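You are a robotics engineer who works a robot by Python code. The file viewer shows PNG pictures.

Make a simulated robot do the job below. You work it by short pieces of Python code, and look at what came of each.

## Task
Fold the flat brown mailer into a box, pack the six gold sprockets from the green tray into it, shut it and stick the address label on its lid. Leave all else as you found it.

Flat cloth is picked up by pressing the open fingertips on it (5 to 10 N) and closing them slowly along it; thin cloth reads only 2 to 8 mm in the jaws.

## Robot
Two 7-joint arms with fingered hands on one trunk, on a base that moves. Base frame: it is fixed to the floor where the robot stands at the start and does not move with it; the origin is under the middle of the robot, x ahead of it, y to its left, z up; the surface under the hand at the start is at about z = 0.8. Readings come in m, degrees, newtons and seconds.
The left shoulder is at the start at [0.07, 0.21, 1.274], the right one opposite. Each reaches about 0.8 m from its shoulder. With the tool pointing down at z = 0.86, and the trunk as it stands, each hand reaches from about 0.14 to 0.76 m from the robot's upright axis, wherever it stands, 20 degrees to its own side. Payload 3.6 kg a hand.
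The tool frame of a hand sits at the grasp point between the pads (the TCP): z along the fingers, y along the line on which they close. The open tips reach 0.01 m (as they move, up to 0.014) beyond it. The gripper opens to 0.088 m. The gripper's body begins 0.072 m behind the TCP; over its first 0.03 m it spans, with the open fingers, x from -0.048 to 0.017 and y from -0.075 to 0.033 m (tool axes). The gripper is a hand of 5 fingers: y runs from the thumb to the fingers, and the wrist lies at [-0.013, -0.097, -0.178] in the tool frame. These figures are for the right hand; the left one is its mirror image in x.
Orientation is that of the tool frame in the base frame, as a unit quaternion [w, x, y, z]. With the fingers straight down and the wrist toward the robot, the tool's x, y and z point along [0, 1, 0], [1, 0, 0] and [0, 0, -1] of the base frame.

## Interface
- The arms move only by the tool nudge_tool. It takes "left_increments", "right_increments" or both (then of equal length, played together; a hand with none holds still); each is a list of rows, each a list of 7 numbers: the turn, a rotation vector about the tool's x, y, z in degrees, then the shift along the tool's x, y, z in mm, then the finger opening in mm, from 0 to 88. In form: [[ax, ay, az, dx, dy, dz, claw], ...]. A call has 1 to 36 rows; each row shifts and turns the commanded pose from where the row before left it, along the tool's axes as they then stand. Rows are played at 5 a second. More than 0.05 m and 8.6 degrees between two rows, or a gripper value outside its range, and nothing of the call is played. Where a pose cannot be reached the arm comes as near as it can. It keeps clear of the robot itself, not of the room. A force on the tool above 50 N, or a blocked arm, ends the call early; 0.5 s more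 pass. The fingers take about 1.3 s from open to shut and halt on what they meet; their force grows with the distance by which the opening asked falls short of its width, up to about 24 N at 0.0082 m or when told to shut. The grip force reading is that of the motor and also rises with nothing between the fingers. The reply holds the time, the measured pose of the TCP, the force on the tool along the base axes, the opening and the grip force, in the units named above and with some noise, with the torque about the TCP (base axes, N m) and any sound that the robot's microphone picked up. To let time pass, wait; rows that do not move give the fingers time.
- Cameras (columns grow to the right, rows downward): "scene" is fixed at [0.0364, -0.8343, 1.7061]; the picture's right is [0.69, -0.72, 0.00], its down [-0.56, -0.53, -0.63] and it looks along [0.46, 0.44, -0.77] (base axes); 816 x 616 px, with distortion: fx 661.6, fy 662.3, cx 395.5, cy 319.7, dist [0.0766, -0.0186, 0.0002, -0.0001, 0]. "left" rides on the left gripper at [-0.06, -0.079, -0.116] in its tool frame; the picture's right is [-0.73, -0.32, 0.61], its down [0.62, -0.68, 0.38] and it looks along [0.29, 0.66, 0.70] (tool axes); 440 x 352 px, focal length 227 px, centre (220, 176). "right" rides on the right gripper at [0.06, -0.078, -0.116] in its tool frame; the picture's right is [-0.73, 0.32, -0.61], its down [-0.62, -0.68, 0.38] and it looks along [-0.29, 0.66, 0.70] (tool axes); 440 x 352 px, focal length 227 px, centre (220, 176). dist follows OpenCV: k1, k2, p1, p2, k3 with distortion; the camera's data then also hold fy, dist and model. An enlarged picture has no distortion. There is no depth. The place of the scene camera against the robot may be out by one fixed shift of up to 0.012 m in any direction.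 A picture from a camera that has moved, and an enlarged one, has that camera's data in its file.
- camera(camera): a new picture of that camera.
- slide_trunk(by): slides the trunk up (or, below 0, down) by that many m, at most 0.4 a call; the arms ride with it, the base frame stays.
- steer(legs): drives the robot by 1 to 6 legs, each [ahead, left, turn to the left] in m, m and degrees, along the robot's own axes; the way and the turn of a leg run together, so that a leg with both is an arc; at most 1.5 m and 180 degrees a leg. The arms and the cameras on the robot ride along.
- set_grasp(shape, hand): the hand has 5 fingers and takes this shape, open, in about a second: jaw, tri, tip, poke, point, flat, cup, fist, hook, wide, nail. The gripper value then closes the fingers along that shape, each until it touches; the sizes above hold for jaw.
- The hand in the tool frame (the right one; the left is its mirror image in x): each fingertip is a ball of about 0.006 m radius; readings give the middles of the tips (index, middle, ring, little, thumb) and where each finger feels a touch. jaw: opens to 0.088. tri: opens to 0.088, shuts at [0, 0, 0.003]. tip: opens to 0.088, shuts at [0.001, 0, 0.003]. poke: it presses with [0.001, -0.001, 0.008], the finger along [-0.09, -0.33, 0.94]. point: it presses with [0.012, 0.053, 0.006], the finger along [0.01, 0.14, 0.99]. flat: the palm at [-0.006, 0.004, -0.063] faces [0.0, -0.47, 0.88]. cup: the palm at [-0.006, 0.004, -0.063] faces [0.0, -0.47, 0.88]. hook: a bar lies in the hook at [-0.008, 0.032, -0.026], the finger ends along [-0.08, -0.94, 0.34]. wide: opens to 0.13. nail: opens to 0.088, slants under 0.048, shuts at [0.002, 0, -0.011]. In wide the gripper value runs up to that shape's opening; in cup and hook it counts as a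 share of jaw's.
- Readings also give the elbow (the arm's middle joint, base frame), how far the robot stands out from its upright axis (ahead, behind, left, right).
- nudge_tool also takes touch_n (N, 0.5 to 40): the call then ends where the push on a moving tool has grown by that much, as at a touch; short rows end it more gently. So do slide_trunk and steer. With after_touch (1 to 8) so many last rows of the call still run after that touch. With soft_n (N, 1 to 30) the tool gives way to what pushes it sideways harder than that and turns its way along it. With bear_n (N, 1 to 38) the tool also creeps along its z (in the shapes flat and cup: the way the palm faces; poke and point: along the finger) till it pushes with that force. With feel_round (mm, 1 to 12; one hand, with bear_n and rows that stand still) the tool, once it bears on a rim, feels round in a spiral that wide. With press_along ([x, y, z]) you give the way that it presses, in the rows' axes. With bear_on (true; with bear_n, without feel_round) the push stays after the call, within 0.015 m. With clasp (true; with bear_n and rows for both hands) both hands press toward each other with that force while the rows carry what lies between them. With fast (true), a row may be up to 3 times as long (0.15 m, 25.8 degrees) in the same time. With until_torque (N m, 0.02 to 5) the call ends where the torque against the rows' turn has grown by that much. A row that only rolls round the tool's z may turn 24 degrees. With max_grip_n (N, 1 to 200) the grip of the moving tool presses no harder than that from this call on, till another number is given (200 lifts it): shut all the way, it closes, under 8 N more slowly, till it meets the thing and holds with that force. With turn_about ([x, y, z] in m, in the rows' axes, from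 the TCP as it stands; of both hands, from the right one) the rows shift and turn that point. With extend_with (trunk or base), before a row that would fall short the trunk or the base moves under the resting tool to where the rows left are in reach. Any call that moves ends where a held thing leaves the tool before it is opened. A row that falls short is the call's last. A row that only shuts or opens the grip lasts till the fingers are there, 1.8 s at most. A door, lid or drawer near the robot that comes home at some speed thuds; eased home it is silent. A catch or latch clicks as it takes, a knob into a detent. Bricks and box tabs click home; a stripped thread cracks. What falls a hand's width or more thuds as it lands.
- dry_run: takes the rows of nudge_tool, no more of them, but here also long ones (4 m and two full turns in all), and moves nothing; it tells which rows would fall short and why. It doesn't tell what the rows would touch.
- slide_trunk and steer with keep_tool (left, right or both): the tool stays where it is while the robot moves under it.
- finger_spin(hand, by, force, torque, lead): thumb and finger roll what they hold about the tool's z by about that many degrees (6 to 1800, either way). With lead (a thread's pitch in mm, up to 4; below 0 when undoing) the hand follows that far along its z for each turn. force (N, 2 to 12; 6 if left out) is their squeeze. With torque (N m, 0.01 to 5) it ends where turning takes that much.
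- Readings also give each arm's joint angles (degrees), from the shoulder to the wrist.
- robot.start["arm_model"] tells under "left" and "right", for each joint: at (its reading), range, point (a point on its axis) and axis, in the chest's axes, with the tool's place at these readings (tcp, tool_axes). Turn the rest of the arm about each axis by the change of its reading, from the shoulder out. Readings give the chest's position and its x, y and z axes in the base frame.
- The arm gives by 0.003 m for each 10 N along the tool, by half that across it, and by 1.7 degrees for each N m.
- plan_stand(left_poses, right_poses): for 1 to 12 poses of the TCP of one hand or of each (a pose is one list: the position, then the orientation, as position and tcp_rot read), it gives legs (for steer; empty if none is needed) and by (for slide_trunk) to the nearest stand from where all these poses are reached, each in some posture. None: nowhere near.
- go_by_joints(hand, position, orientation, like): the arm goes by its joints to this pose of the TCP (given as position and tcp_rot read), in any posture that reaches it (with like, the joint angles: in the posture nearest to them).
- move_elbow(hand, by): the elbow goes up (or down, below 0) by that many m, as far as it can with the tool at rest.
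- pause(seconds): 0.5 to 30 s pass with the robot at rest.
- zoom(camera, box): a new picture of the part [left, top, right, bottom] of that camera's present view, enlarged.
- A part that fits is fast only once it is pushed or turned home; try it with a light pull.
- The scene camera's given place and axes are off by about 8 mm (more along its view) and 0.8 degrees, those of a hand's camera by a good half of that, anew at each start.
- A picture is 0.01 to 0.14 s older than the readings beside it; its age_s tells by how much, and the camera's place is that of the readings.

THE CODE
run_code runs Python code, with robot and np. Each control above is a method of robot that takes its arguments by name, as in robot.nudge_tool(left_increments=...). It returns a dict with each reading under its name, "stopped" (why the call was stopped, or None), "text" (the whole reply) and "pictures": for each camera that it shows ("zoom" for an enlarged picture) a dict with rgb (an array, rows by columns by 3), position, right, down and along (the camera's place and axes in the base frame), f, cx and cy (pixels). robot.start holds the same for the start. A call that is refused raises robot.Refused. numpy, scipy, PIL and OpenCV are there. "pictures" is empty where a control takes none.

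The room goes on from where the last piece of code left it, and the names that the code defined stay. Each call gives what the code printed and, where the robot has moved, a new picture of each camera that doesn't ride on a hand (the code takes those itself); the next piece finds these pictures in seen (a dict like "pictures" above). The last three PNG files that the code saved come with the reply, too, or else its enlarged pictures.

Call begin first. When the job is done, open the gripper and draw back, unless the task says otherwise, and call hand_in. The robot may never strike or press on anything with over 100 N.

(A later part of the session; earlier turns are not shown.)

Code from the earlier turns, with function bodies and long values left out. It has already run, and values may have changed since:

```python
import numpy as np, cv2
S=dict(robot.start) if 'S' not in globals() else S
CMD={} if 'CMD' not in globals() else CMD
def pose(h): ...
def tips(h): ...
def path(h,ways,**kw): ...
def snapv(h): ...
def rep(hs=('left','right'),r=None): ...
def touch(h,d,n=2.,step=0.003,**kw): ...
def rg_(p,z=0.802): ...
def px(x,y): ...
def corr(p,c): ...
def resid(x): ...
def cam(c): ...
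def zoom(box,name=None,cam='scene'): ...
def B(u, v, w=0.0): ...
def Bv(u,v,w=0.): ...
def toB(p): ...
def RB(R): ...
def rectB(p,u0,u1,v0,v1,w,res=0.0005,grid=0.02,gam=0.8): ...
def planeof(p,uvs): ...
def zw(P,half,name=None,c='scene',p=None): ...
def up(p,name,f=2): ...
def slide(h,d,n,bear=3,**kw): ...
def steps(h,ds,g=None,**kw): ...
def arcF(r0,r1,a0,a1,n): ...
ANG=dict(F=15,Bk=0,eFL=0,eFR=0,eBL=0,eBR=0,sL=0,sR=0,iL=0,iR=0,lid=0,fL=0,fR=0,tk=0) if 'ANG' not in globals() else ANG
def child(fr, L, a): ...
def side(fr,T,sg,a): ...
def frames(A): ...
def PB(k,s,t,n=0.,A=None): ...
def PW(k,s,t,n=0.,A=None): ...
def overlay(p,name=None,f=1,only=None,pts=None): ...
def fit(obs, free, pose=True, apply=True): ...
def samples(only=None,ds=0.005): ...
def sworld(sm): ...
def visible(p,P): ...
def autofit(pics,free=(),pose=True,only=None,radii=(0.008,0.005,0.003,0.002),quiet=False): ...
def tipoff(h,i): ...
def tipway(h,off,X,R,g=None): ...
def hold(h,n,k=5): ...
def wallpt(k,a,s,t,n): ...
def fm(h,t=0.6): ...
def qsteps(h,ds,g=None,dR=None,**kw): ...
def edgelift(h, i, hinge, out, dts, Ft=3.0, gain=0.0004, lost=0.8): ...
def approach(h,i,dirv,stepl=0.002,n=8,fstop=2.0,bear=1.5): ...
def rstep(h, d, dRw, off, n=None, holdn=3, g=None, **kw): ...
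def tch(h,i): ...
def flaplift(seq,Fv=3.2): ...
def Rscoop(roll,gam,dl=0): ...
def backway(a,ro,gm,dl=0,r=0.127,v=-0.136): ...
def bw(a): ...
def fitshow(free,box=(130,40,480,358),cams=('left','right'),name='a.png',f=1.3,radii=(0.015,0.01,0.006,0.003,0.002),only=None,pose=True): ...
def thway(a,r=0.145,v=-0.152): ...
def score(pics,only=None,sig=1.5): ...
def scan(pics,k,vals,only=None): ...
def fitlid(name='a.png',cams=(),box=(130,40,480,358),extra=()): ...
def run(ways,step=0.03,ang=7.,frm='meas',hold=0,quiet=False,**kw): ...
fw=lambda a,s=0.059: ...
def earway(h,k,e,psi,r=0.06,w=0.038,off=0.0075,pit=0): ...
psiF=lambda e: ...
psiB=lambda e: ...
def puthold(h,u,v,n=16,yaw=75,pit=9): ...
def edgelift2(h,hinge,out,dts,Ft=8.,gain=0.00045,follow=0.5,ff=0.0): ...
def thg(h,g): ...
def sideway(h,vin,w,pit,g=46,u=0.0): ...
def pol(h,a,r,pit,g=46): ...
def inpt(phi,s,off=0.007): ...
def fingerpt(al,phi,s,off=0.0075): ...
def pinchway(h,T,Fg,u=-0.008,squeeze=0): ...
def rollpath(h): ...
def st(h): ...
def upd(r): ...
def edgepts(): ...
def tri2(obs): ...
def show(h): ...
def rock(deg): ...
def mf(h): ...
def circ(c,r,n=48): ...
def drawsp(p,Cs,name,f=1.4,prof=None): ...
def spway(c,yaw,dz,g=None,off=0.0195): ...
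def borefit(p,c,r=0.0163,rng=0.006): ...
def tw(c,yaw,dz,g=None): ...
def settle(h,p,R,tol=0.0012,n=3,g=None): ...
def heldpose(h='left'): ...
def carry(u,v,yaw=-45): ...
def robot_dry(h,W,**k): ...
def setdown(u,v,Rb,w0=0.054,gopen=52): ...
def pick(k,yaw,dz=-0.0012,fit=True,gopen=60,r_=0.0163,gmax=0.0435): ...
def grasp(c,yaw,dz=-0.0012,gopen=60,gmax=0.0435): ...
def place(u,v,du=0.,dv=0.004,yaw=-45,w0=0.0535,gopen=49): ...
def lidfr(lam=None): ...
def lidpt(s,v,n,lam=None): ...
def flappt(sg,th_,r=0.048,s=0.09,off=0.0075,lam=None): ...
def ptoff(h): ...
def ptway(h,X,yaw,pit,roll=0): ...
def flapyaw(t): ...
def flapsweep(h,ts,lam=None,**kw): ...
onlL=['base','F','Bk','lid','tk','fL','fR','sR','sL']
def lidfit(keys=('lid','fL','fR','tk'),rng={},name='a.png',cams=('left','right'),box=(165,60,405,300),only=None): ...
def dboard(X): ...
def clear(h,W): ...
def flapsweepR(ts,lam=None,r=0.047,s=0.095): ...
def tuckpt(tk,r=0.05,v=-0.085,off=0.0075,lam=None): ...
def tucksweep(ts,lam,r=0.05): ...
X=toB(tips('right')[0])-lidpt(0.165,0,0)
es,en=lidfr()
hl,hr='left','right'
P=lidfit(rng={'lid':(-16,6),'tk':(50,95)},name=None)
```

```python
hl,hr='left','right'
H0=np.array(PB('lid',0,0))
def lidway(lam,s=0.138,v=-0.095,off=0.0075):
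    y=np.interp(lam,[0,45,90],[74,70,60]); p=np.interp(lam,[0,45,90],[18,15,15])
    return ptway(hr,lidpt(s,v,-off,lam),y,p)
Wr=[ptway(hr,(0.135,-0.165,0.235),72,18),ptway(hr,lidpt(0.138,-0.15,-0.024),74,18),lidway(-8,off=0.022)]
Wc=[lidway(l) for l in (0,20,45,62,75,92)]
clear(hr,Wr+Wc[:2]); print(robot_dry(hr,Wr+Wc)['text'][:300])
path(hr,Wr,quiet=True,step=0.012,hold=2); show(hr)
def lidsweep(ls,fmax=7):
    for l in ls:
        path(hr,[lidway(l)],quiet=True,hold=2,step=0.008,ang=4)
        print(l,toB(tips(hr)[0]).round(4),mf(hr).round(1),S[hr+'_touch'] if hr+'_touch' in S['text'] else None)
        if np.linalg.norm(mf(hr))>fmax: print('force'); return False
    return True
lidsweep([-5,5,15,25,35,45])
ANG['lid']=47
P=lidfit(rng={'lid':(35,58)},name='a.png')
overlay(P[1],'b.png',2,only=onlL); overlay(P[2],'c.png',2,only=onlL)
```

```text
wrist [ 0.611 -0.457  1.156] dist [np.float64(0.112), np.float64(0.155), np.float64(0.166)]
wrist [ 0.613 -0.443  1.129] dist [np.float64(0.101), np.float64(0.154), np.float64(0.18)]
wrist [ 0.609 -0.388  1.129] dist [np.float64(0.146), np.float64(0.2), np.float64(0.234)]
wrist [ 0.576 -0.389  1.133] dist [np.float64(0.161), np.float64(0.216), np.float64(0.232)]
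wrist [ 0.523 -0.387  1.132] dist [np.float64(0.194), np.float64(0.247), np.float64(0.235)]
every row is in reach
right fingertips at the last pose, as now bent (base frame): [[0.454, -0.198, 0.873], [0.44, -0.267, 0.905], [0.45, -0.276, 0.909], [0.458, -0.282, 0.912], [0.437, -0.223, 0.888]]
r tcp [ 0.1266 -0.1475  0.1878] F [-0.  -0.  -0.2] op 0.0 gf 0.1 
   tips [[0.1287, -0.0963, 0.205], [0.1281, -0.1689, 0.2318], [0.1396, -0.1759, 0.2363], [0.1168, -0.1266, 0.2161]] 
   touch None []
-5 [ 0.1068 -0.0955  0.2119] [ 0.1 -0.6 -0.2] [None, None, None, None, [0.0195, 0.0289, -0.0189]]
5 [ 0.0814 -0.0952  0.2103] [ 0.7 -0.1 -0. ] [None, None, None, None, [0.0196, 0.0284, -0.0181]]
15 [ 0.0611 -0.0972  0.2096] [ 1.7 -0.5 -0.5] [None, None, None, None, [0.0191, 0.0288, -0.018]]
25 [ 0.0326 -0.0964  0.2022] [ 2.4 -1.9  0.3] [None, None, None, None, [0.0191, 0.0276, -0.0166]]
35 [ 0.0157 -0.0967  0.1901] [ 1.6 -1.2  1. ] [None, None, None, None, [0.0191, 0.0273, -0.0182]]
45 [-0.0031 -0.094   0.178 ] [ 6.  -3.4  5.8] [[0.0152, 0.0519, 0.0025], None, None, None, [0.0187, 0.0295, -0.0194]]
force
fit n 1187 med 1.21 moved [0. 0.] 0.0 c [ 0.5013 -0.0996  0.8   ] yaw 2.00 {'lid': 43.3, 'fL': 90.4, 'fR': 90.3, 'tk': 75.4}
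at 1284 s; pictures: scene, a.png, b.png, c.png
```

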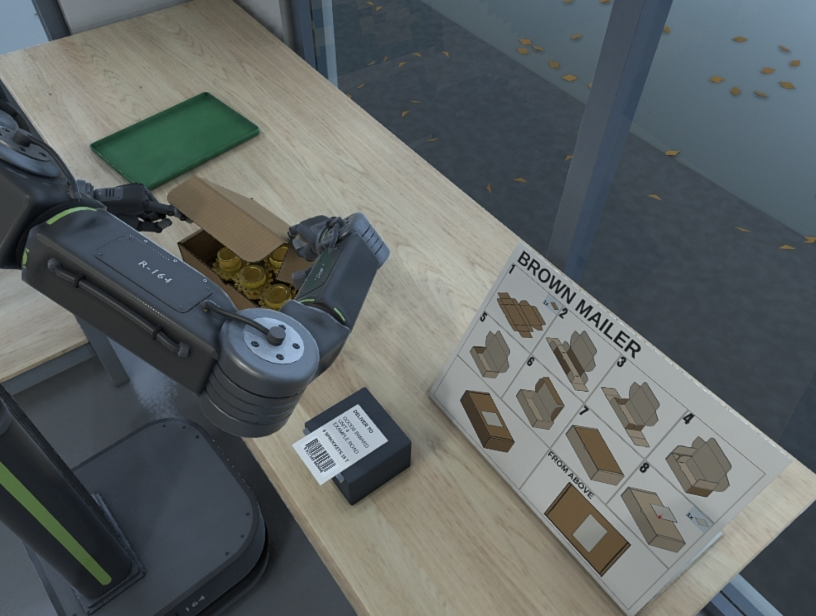

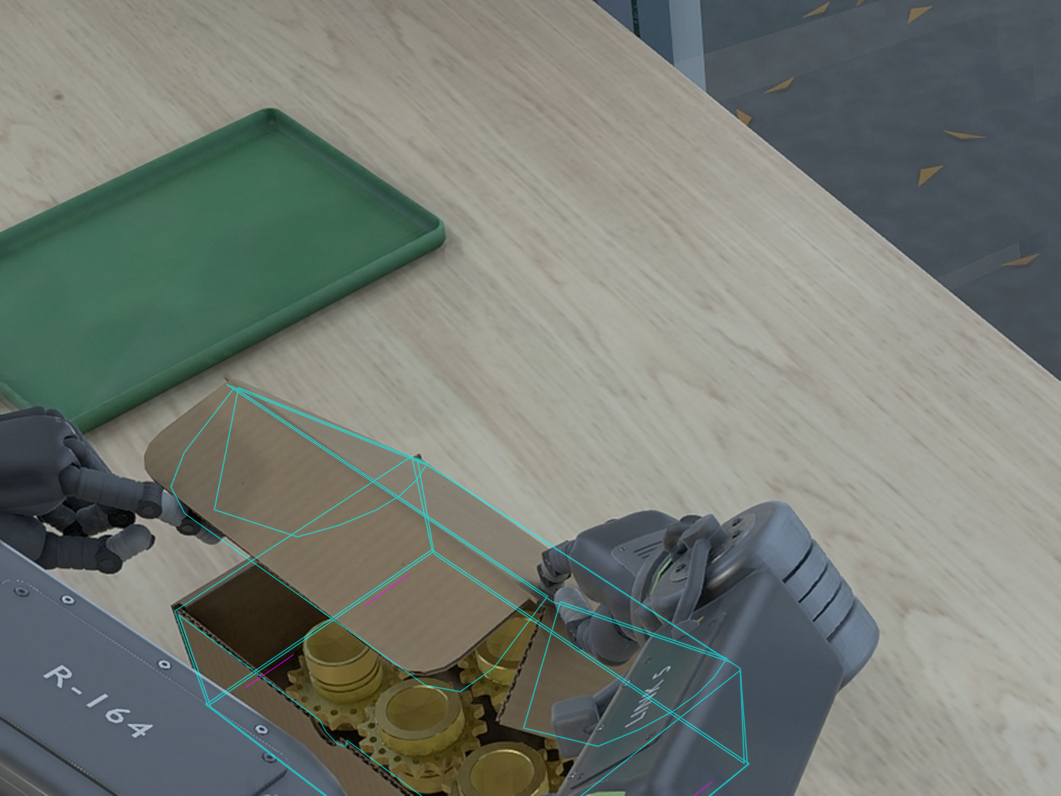

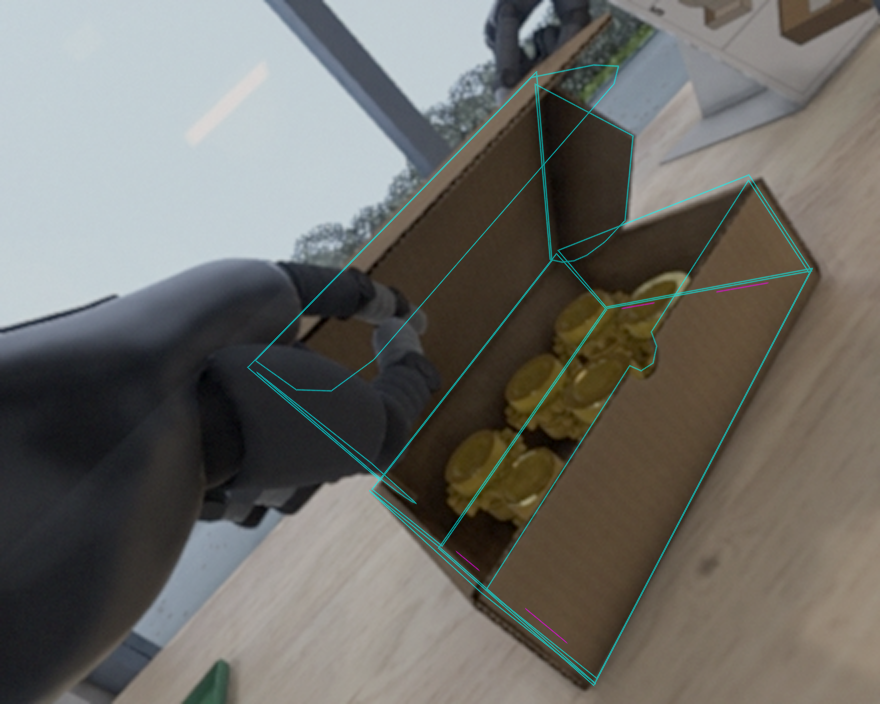

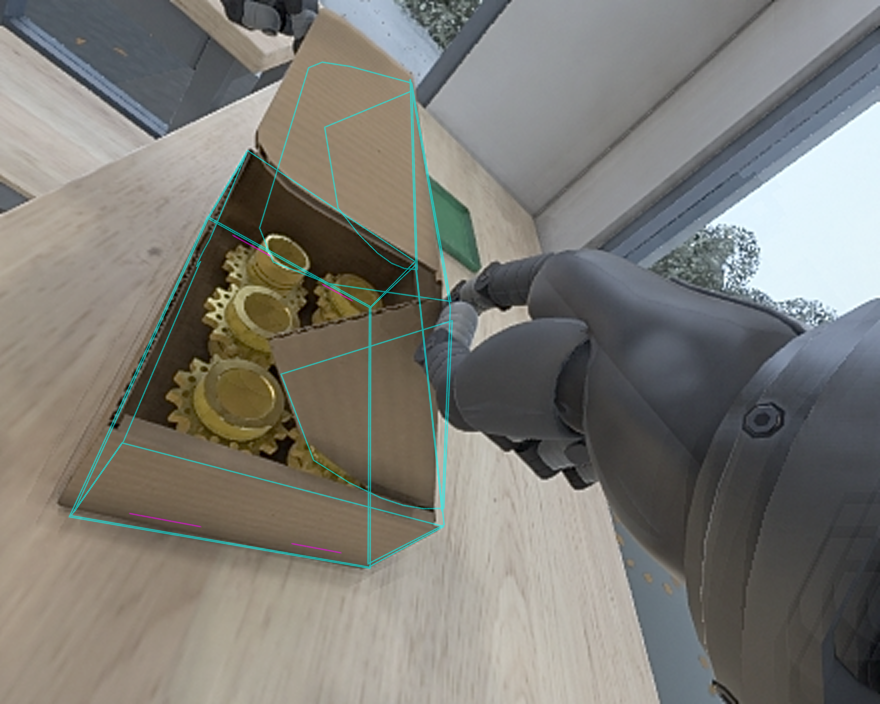

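```python
hl,hr='left','right'
show(hl)
Wl=[ptway(hl,(-0.095,0.085,0.150),38,30),ptway(hl,(-0.135,0.10,0.12),48,30)]
print(robot_dry(hl,Wl)['text'][:200])
path(hl,Wl,quiet=True,step=0.008,hold=3); show(hl); show(hr); print(S['left_joint angles'])
P=[zoom((165,130,405,311)),cam('left'),cam('right')]
for _ in range(2):
    scan(P,'lid',np.arange(38,56,1.),only=['lid','fR','fL']); scan(P,'tk',np.arange(35,90,1.5),only=['tk']); scan(P,'fR',np.arange(85,115,1.5),only=['fR'])
autofit(P,['lid','tk','fL','fR','Bk'],only=onlL,radii=(0.008,0.005,0.003,0.002),pose=True)
overlay(P[0],'a.png',1.3,only=onlL); overlay(P[1],'b.png',2,only=onlL); overlay(P[2],'c.png',2,only=onlL)
```

```text
l tcp [-0.1108  0.1053  0.1405] F [-5.8  0.9 -1.8] op 0.0806 gf 0.1 
   tips [[-0.0811, 0.0692, 0.1667], [-0.1303, 0.1285, 0.1796], [-0.1262, 0.1408, 0.1811], [-0.1102, 0.0878, 0.1739]] 
   touch [[-0.0908, 0.0793, 0.1908], None, None, None, None] []
every row is in reach
left fingertips at the last pose, as now bent (base frame): [[0.367, -0.006, 0.92], [0.326, 0.063, 0.93], [0.332, 0.074, 0.932], [0.338, 0.083, 0.935], [0.339, 0.018, 0.924]]
l tcp [-0.1546  0.1416  0.0926] F [-0.4  0.3 -0. ] op 0.0001 gf 0.2 
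   tips [[-0.1321, 0.1006, 0.1194], [-0.1682, 0.1682, 0.132], [-0.1617, 0.1794, 0.1334], [-0.1573, 0.1242, 0.126]] 
   touch None []
r tcp [-0.0126 -0.1477  0.1613] F [ 1.1 -1.1  0.8] op 0.0808 gf 0.0 
   tips [[-0.0052, -0.0954, 0.1748], [-0.0115, -0.167, 0.2063], [-0.0004, -0.1745, 0.2109], [-0.0199, -0.1242, 0.1899]] 
   touch [None, None, None, None, [-0.0234, -0.1195, 0.1847]] []
[-25.9, 52.1, -55.0, 131.1, -66.5, -29.4, 79.9]
fit n 1097 med 0.69 moved [-2.4  3. ] -2.01 c [ 0.4988 -0.0966  0.8   ] yaw -0.01 {'lid': 42.5, 'tk': 59.2, 'fL': 90.4, 'fR': 93.3, 'Bk': 89.8}
at 1287 s; pictures: scene, a.png, b.png, c.png
```

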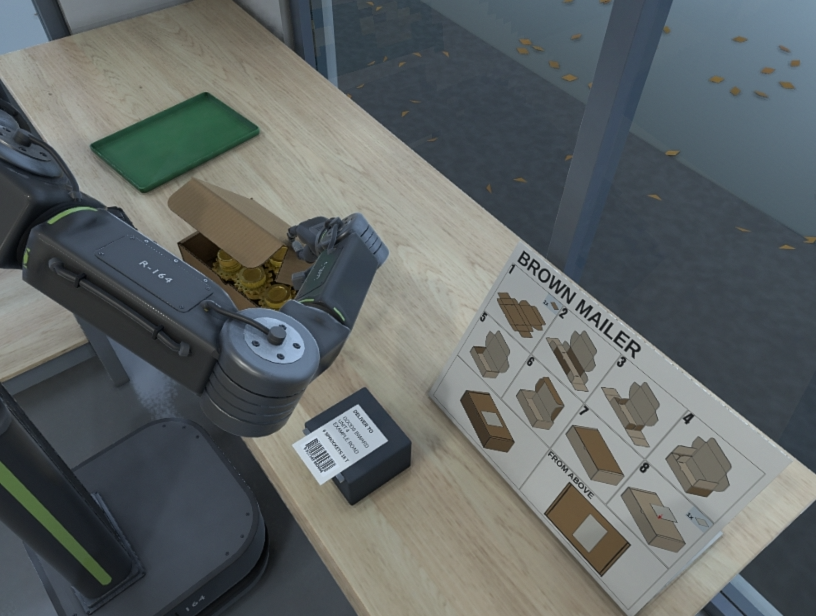

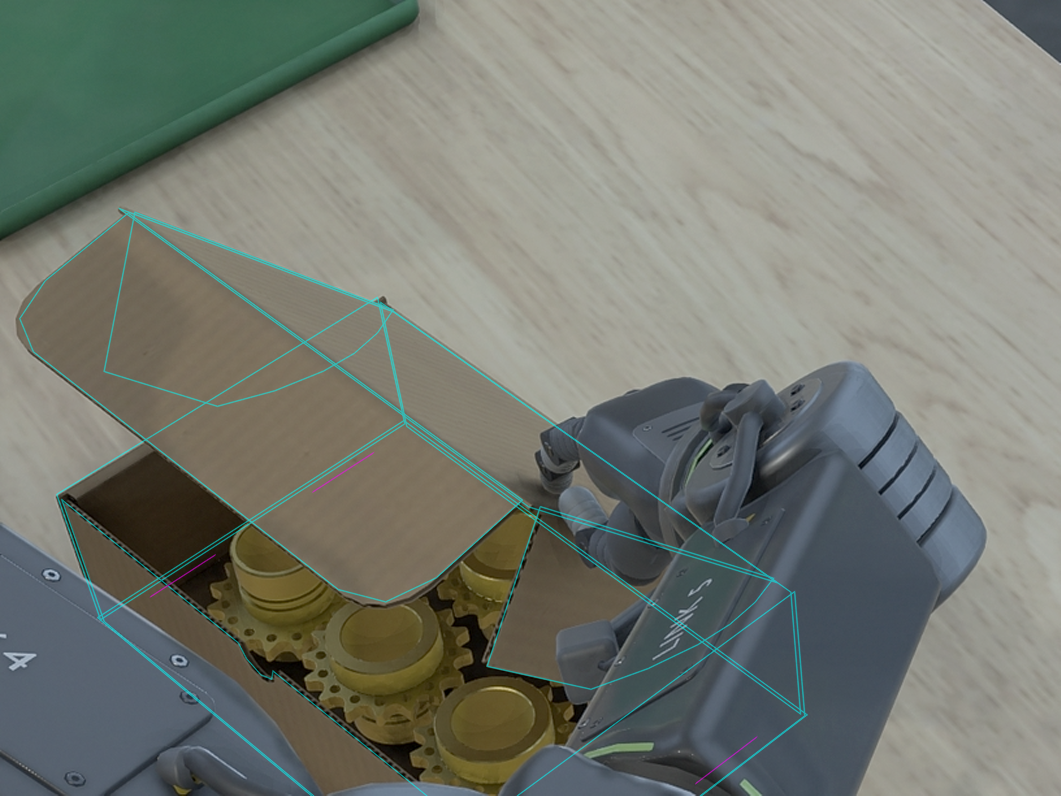

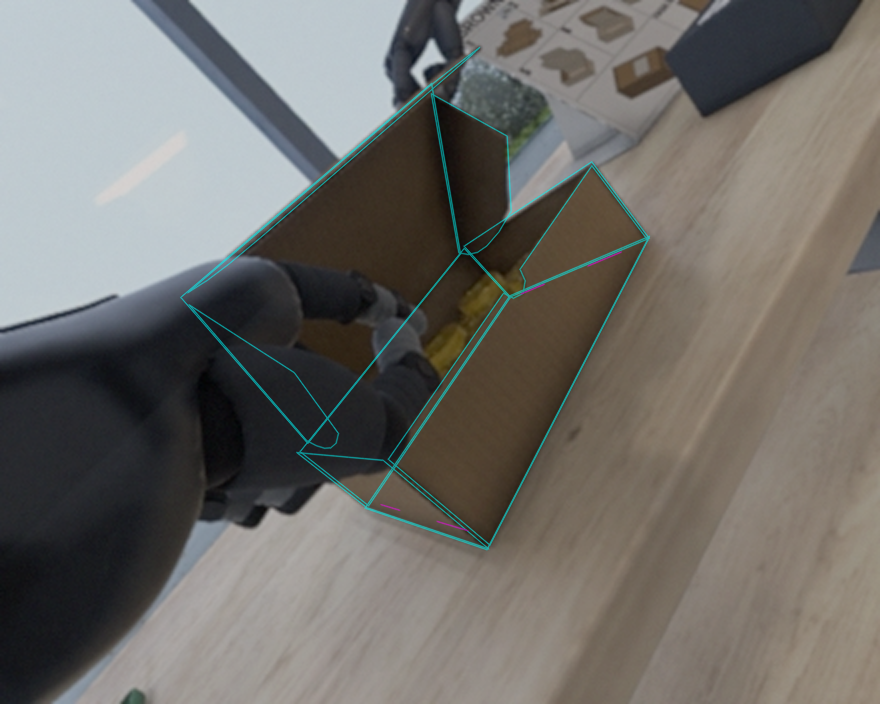

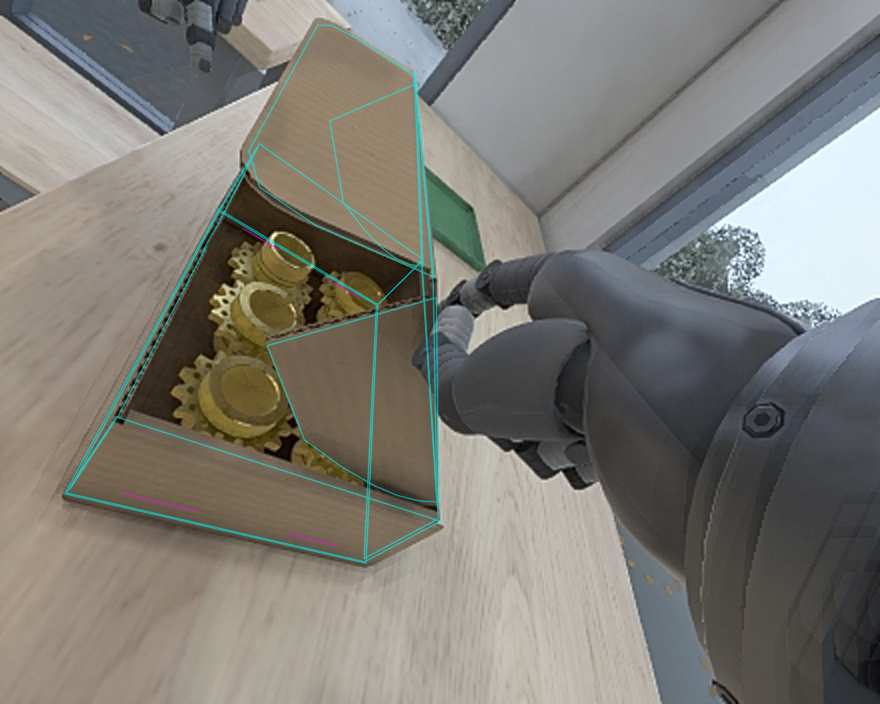

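```python
hl,hr='left','right'
H0=np.array(PB('lid',0,0)); print(H0)
r=upd(robot.slide_trunk(by=0.06,keep_tool='right')); CMD[hl]=pose(hl); CMD[hr]=pose(hr); print(r['stopped']); show(hl); show(hr)
def tkway(lam,tk,r=0.045,off=0.0075,v=0.0):
    a=lam+tk
    return ptway(hl,tuckpt(tk,r=r,v=v,off=off,lam=lam),np.interp(a,[100,170],[48,38]),np.interp(a,[100,170],[24,35]))
SEQ=[(46,62),(49,72),(52,82),(56,92),(60,101),(64,105),(68,105),(71,104)]
Wl=[ptway(hl,(-0.125,0.05,0.215),48,24),tkway(43,59,off=0.022)]
print(robot_dry(hl,Wl+[tkway(*s) for s in SEQ])['text'][:400])
print(robot_dry(hr,[lidway(l) for l in (50,62,75,92)])['text'][:200])
```

```text
[0.0852 0.     0.0745]
None
l tcp [-0.1587  0.1334  0.1512] F [ 0.  -1.  -0.1] op 0.0001 gf 0.1 
   tips [[-0.1347, 0.0933, 0.178], [-0.1732, 0.1595, 0.1906], [-0.1671, 0.1709, 0.192], [-0.1607, 0.116, 0.1846]] 
   touch None []
r tcp [-0.0053 -0.1511  0.161 ] F [ 1.5 -0.8  0.6] op 0.0808 gf 0.0 
   tips [[-0.0006, -0.0981, 0.1745], [-0.0035, -0.1703, 0.206], [0.0078, -0.1774, 0.2106], [-0.0134, -0.1278, 0.1896]] 
   touch [[-0.0042, -0.0988, 0.171], None, None, None, [-0.0177, -0.1233, 0.1839]] []
every row is in reach
left fingertips at the last pose, as now bent (base frame): [[0.418, -0.097, 0.882], [0.37, -0.035, 0.887], [0.374, -0.023, 0.89], [0.378, -0.013, 0.892], [0.388, -0.078, 0.885]]
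every row is in reach
right fingertips at the last pose, as now bent (base frame): [[0.446, -0.191, 0.875], [0.429, -0.261, 0.906], [0.439, -0.27, 0.91], [0.447, -0.276, 0.913], [0.428, -0.217, 0.89]]
at 1288 s; pictures: scene
```

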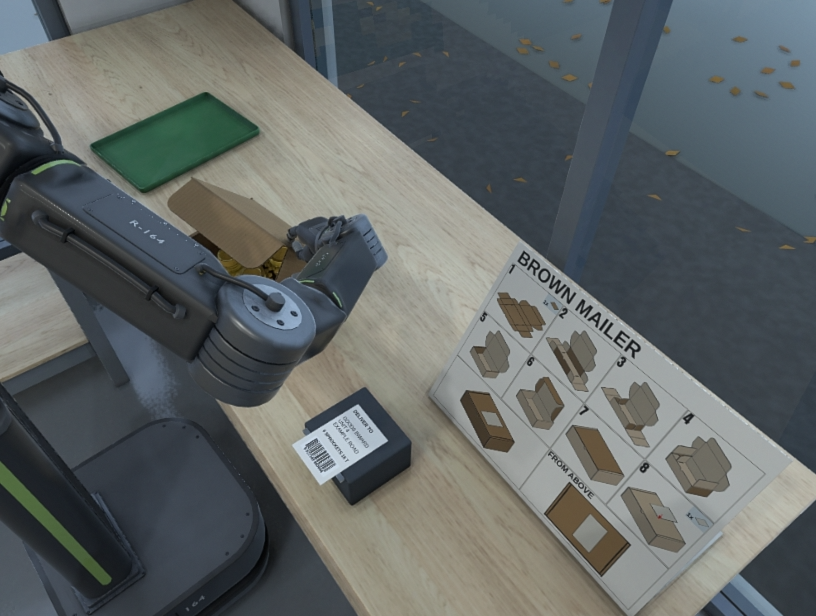

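```python
hl,hr='left','right'
path(hl,[ptway(hl,(-0.135,0.08,0.21),48,27)]+Wl,quiet=True,step=0.012,hold=2); show(hl)
def duo(seq,fmax=11):
    for lam,tk in seq:
        run({hl:[tkway(lam,tk)],hr:[lidway(lam,s=0.135)]},step=0.005,ang=3,hold=2,quiet=True)
        print((lam,tk),'L',toB(tips(hl)[0]).round(4),mf(hl).round(1),tch(hl,0),'R',toB(tips(hr)[0]).round(4),mf(hr).round(1))
        if max(np.linalg.norm(mf(hl)),np.linalg.norm(mf(hr)))>fmax: print('force'); return False
    return True
duo([(44,60)]+SEQ[:5])
ANG['lid']=60; ANG['tk']=99
P=[zoom((165,130,405,311)),cam('left'),cam('right')]
scan(P,'lid',np.arange(54,72,1.),only=['lid','fR','fL']); scan(P,'tk',np.arange(75,110,1.),only=['tk'])
autofit(P,['lid','tk','fR'],only=onlL,radii=(0.004,0.003,0.002),pose=True)
overlay(P[0],'a.png',1.3,only=onlL); overlay(P[1],'b.png',2,only=onlL); overlay(P[2],'c.png',2,only=onlL)
```

```text
l tcp [-0.0995  0.0433  0.1845] F [ 0.4 -0.4 -0.3] op 0.0001 gf 0.0 
   tips [[-0.0755, 0.0006, 0.2069], [-0.1106, 0.067, 0.2264], [-0.104, 0.0781, 0.2282], [-0.1002, 0.0236, 0.2167]] 
   touch None []
(44, 60) L [-0.0746 -0.0009  0.1878] [-0.2  0.   0.3] [-0.0101, 0.0521, 0.0048] R [-0.0016 -0.0963  0.1735] [ 0.3 -0.5  0.9]
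(46, 62) L [-0.0789 -0.0006  0.1794] [-0.1  0.2  0.1] None R [-0.0062 -0.0964  0.1724] [ 0.6 -0.3  0.7]
(49, 72) L [-0.0813  0.0021  0.1642] [-0.8 -0.4  1.1] [-0.0088, 0.0545, 0.0039] R [-0.011  -0.095   0.1651] [ 0.5 -0.1  0.4]
(52, 82) L [-0.0837  0.0001  0.1485] [-1.5  0.2  1.8] [-0.0093, 0.0575, 0.0039] R [-0.0161 -0.0954  0.1631] [-0.1 -0.1 -0.2]
(56, 92) L [-0.0836 -0.0003  0.1326] [-2.9  0.1  2.2] [-0.0089, 0.0584, 0.004] R [-0.021  -0.0954  0.1536] [-0.  -0.3 -0.1]
(60, 101) L [-0.0795 -0.0001  0.1144] [-4.4 -1.   2.4] [-0.0093, 0.0584, 0.0039] R [-0.0278 -0.0973  0.147 ] [ 0.  -0.3  0. ]
fit n 1018 med 0.51 moved [-0.  -2.1] 0.06 c [ 0.4987 -0.0987  0.8   ] yaw 0.04 {'lid': 62.5, 'tk': 102.1, 'fR': 97.8}
at 1303 s; pictures: scene, a.png, b.png, c.png
```

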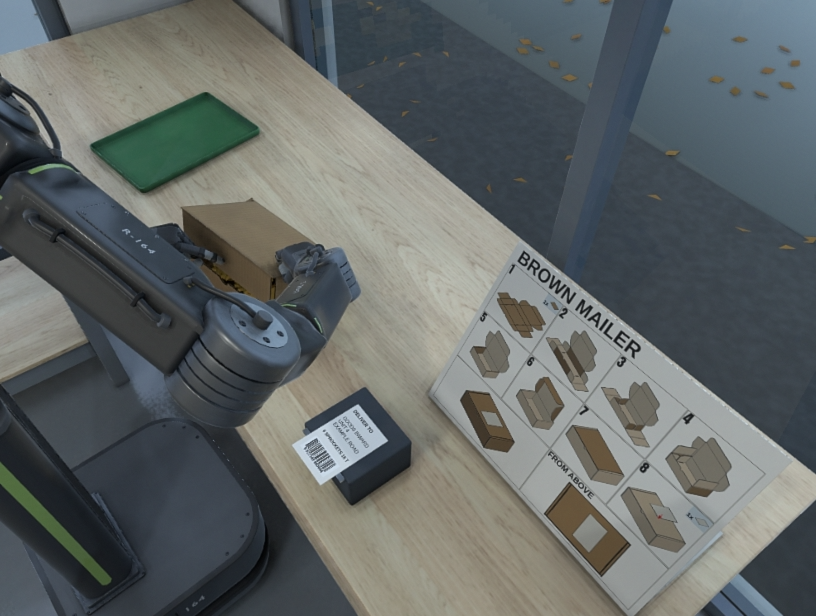

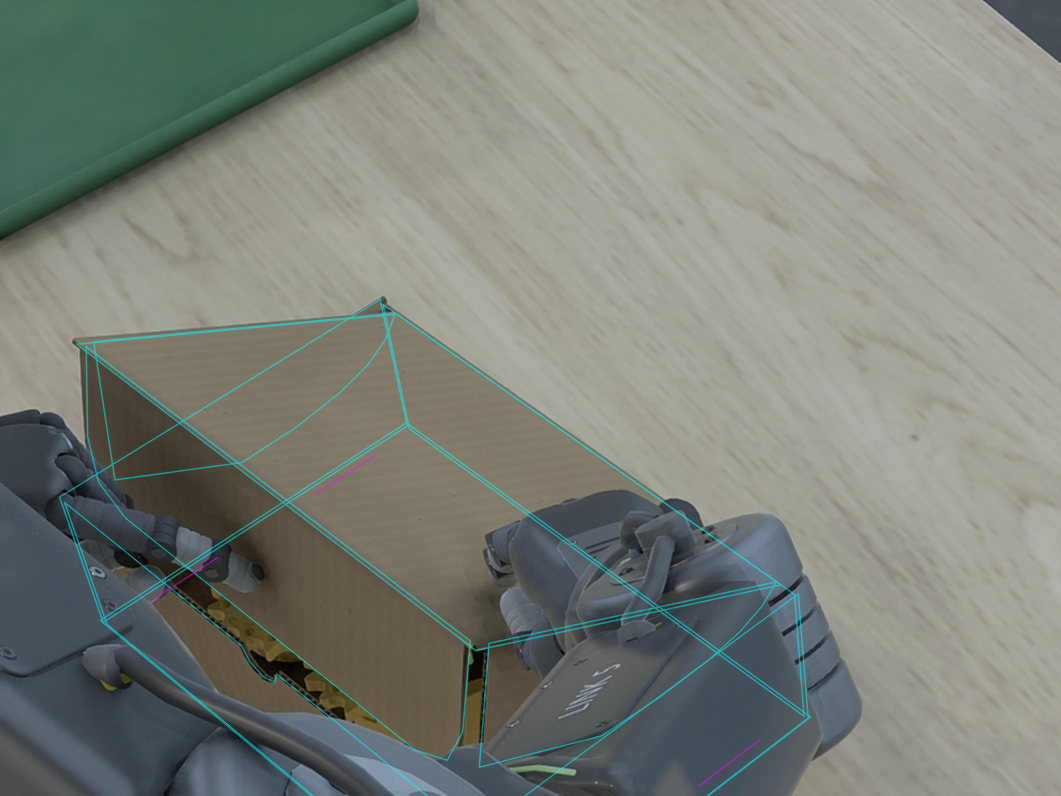

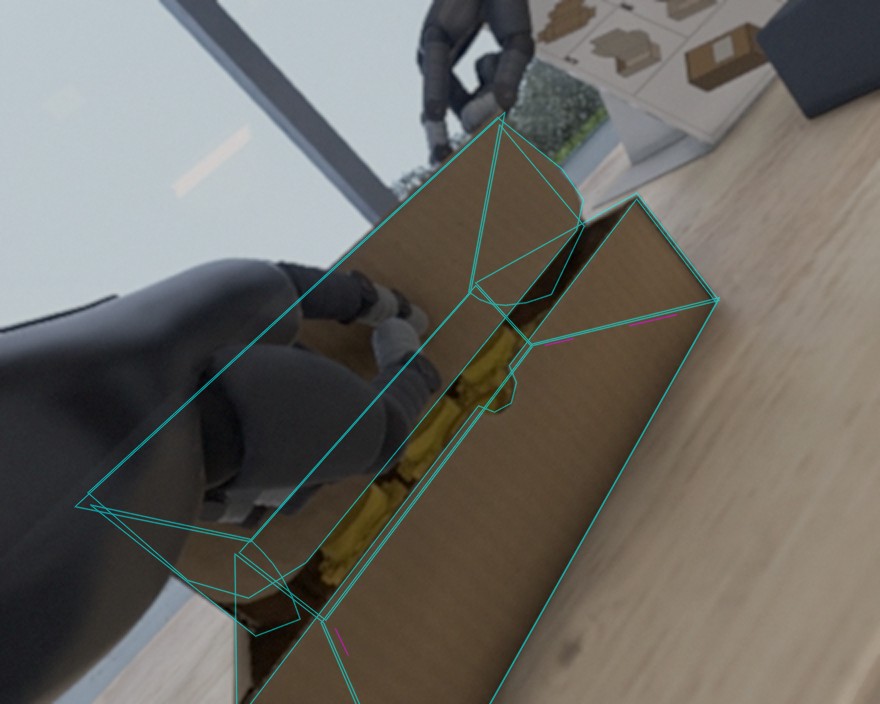

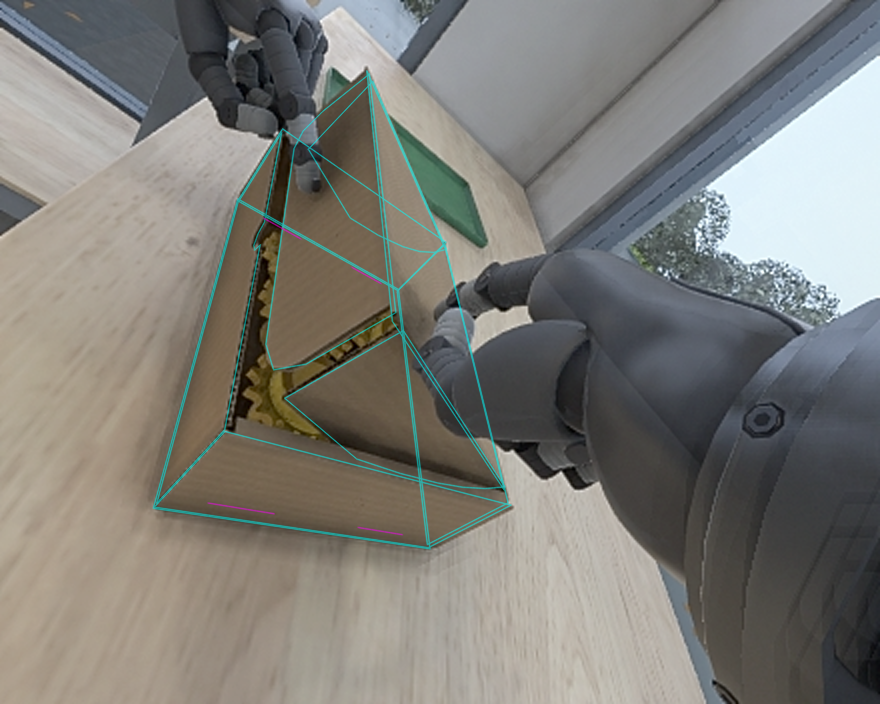

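```python
duo([(63,102.5),(66,103),(69,103),(71,102)])
P=[zoom((165,130,405,311)),cam('left'),cam('right')]
ANG['lid']=73; ANG['tk']=102
autofit(P,['lid','tk'],only=['base','F','Bk','lid','tk','sR','sL'],radii=(0.004,0.003,0.002),pose=True)
up(P[0],'a.png',1.3); up(P[1],'b.png'); up(P[2],'c.png')
```

```text
(63, 102.5) L [-0.0811  0.0019  0.1042] [-3.9 -0.   2.1] [-0.0073, 0.0549, 0.0049] R [-0.0298 -0.0959  0.1395] [ 0.1 -0.4  0.1]
(66, 103) L [-0.0797  0.0004  0.0953] [-3.3  0.5  1.9] [-0.0089, 0.0574, 0.0057] R [-0.0345 -0.0959  0.1338] [-0.  -0.2 -0.3]
(69, 103) L [-0.084   0.0004  0.0874] [-2.8  0.   1.3] [-0.0084, 0.0578, 0.0038] R [-0.0373 -0.0966  0.1279] [ 0.  -0.2  0. ]
(71, 102) L [-0.083   0.      0.0802] [-3.3 -0.2  1.5] [-0.0092, 0.0577, 0.0042] R [-0.0392 -0.0952  0.1225] [-0.5 -0.3 -0.2]
fit n 776 med 0.46 moved [0.1 0.4] 0.1 c [ 0.4988 -0.0983  0.8   ] yaw 0.14 {'lid': 72.3, 'tk': 99.8}
at 1307 s; pictures: scene, a.png, b.png, c.png
```

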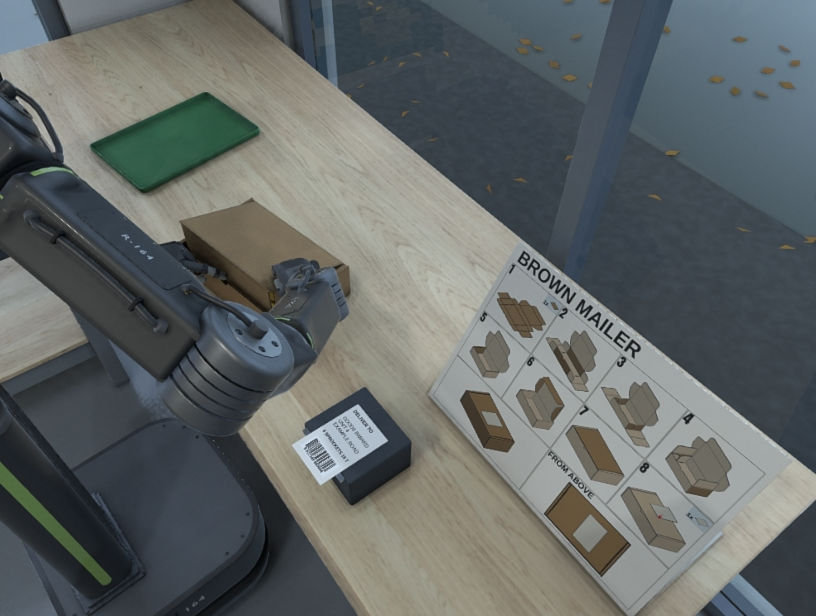

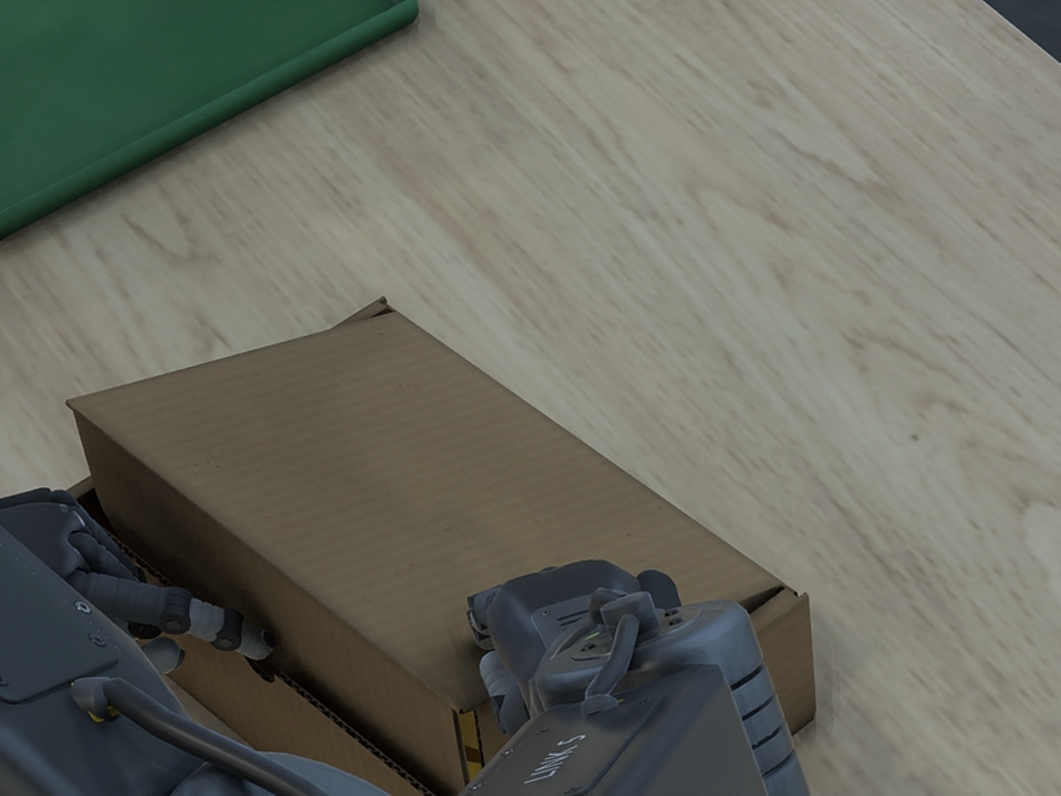

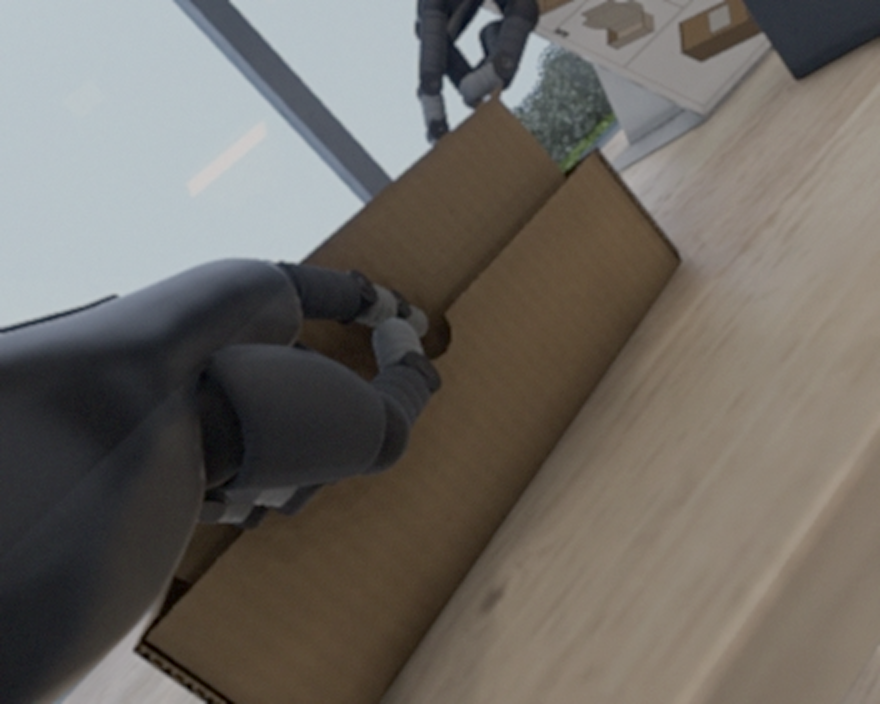

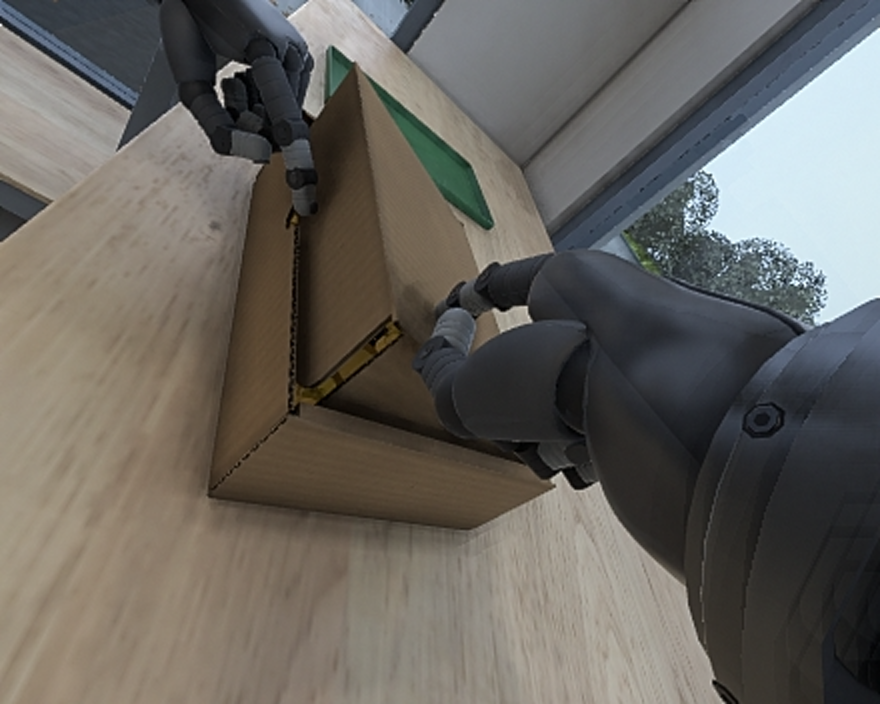

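```python
hl,hr='left','right'
path(hr,[lidway(73,s=0.135)],quiet=True,hold=2); show(hr)
path(hl,[ptway(hl,(-0.098,0.002,0.084),38,35),ptway(hl,(-0.125,0.06,0.10),45,33)],quiet=True,step=0.006,hold=2); show(hl); show(hr)
for l in [76,79,82,85,88]:
    path(hr,[lidway(l,s=0.135,v=-0.088)],quiet=True,hold=2,step=0.004,ang=3)
    print(l,toB(tips(hr)[0]).round(4),mf(hr).round(1),S[hr+'_touch'] if hr+'_touch' in S['text'] else None)
    if np.linalg.norm(mf(hr))>9: print('force'); break
P=[zoom((165,170,405,351)),cam('left'),cam('right')]
up(P[0],'a.png',1.3); up(P[1],'b.png'); up(P[2],'c.png')
```

```text
r tcp [-0.0543 -0.1472  0.105 ] F [ 0.7 -0.2  0.5] op 0.0808 gf 0.0 
   tips [[-0.0421, -0.0967, 0.1195], [-0.0553, -0.1667, 0.1499], [-0.0451, -0.1755, 0.1544], [-0.0587, -0.1243, 0.1335]] 
   touch [[-0.0433, -0.0963, 0.1143], None, None, None, None] []
l tcp [-0.1466  0.0985  0.0683] F [ 0.4 -0.3  0.3] op 0.0 gf 0.1 
   tips [[-0.1224, 0.0599, 0.0971], [-0.1631, 0.1257, 0.1061], [-0.1579, 0.1378, 0.1076], [-0.1496, 0.0823, 0.1022]] 
   touch None []
r tcp [-0.0545 -0.1478  0.1068] F [ 0.2 -0.3  0.7] op 0.0808 gf 0.1 
   tips [[-0.0421, -0.0967, 0.1204], [-0.0554, -0.1672, 0.1517], [-0.0452, -0.1759, 0.1563], [-0.059, -0.1248, 0.1352]] 
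   touch [[-0.0435, -0.0975, 0.1164], None, None, None, None] []
76 [-0.0434 -0.0889  0.113 ] [ 0.5 -1.4  1.6] [[0.0116, 0.0497, 0.0038], None, None, None, None]
79 [-0.0465 -0.0883  0.1053] [0.7 0.2 1.4] [[0.0119, 0.0523, 0.004], None, None, None, None]
82 [-0.0484 -0.0896  0.098 ] [0.4 0.  1.4] [[0.0123, 0.0507, 0.0043], None, None, None, None]
85 [-0.0494 -0.0896  0.0922] [ 0.7 -0.2  2.8] [[0.0124, 0.0513, 0.0036], None, None, None, None]
88 [-0.0492 -0.0889  0.0847] [ 0.4 -0.5  1.8] [[0.0123, 0.0509, 0.0045], None, None, None, None]
at 1318 s; pictures: scene, a.png, b.png, c.png
```

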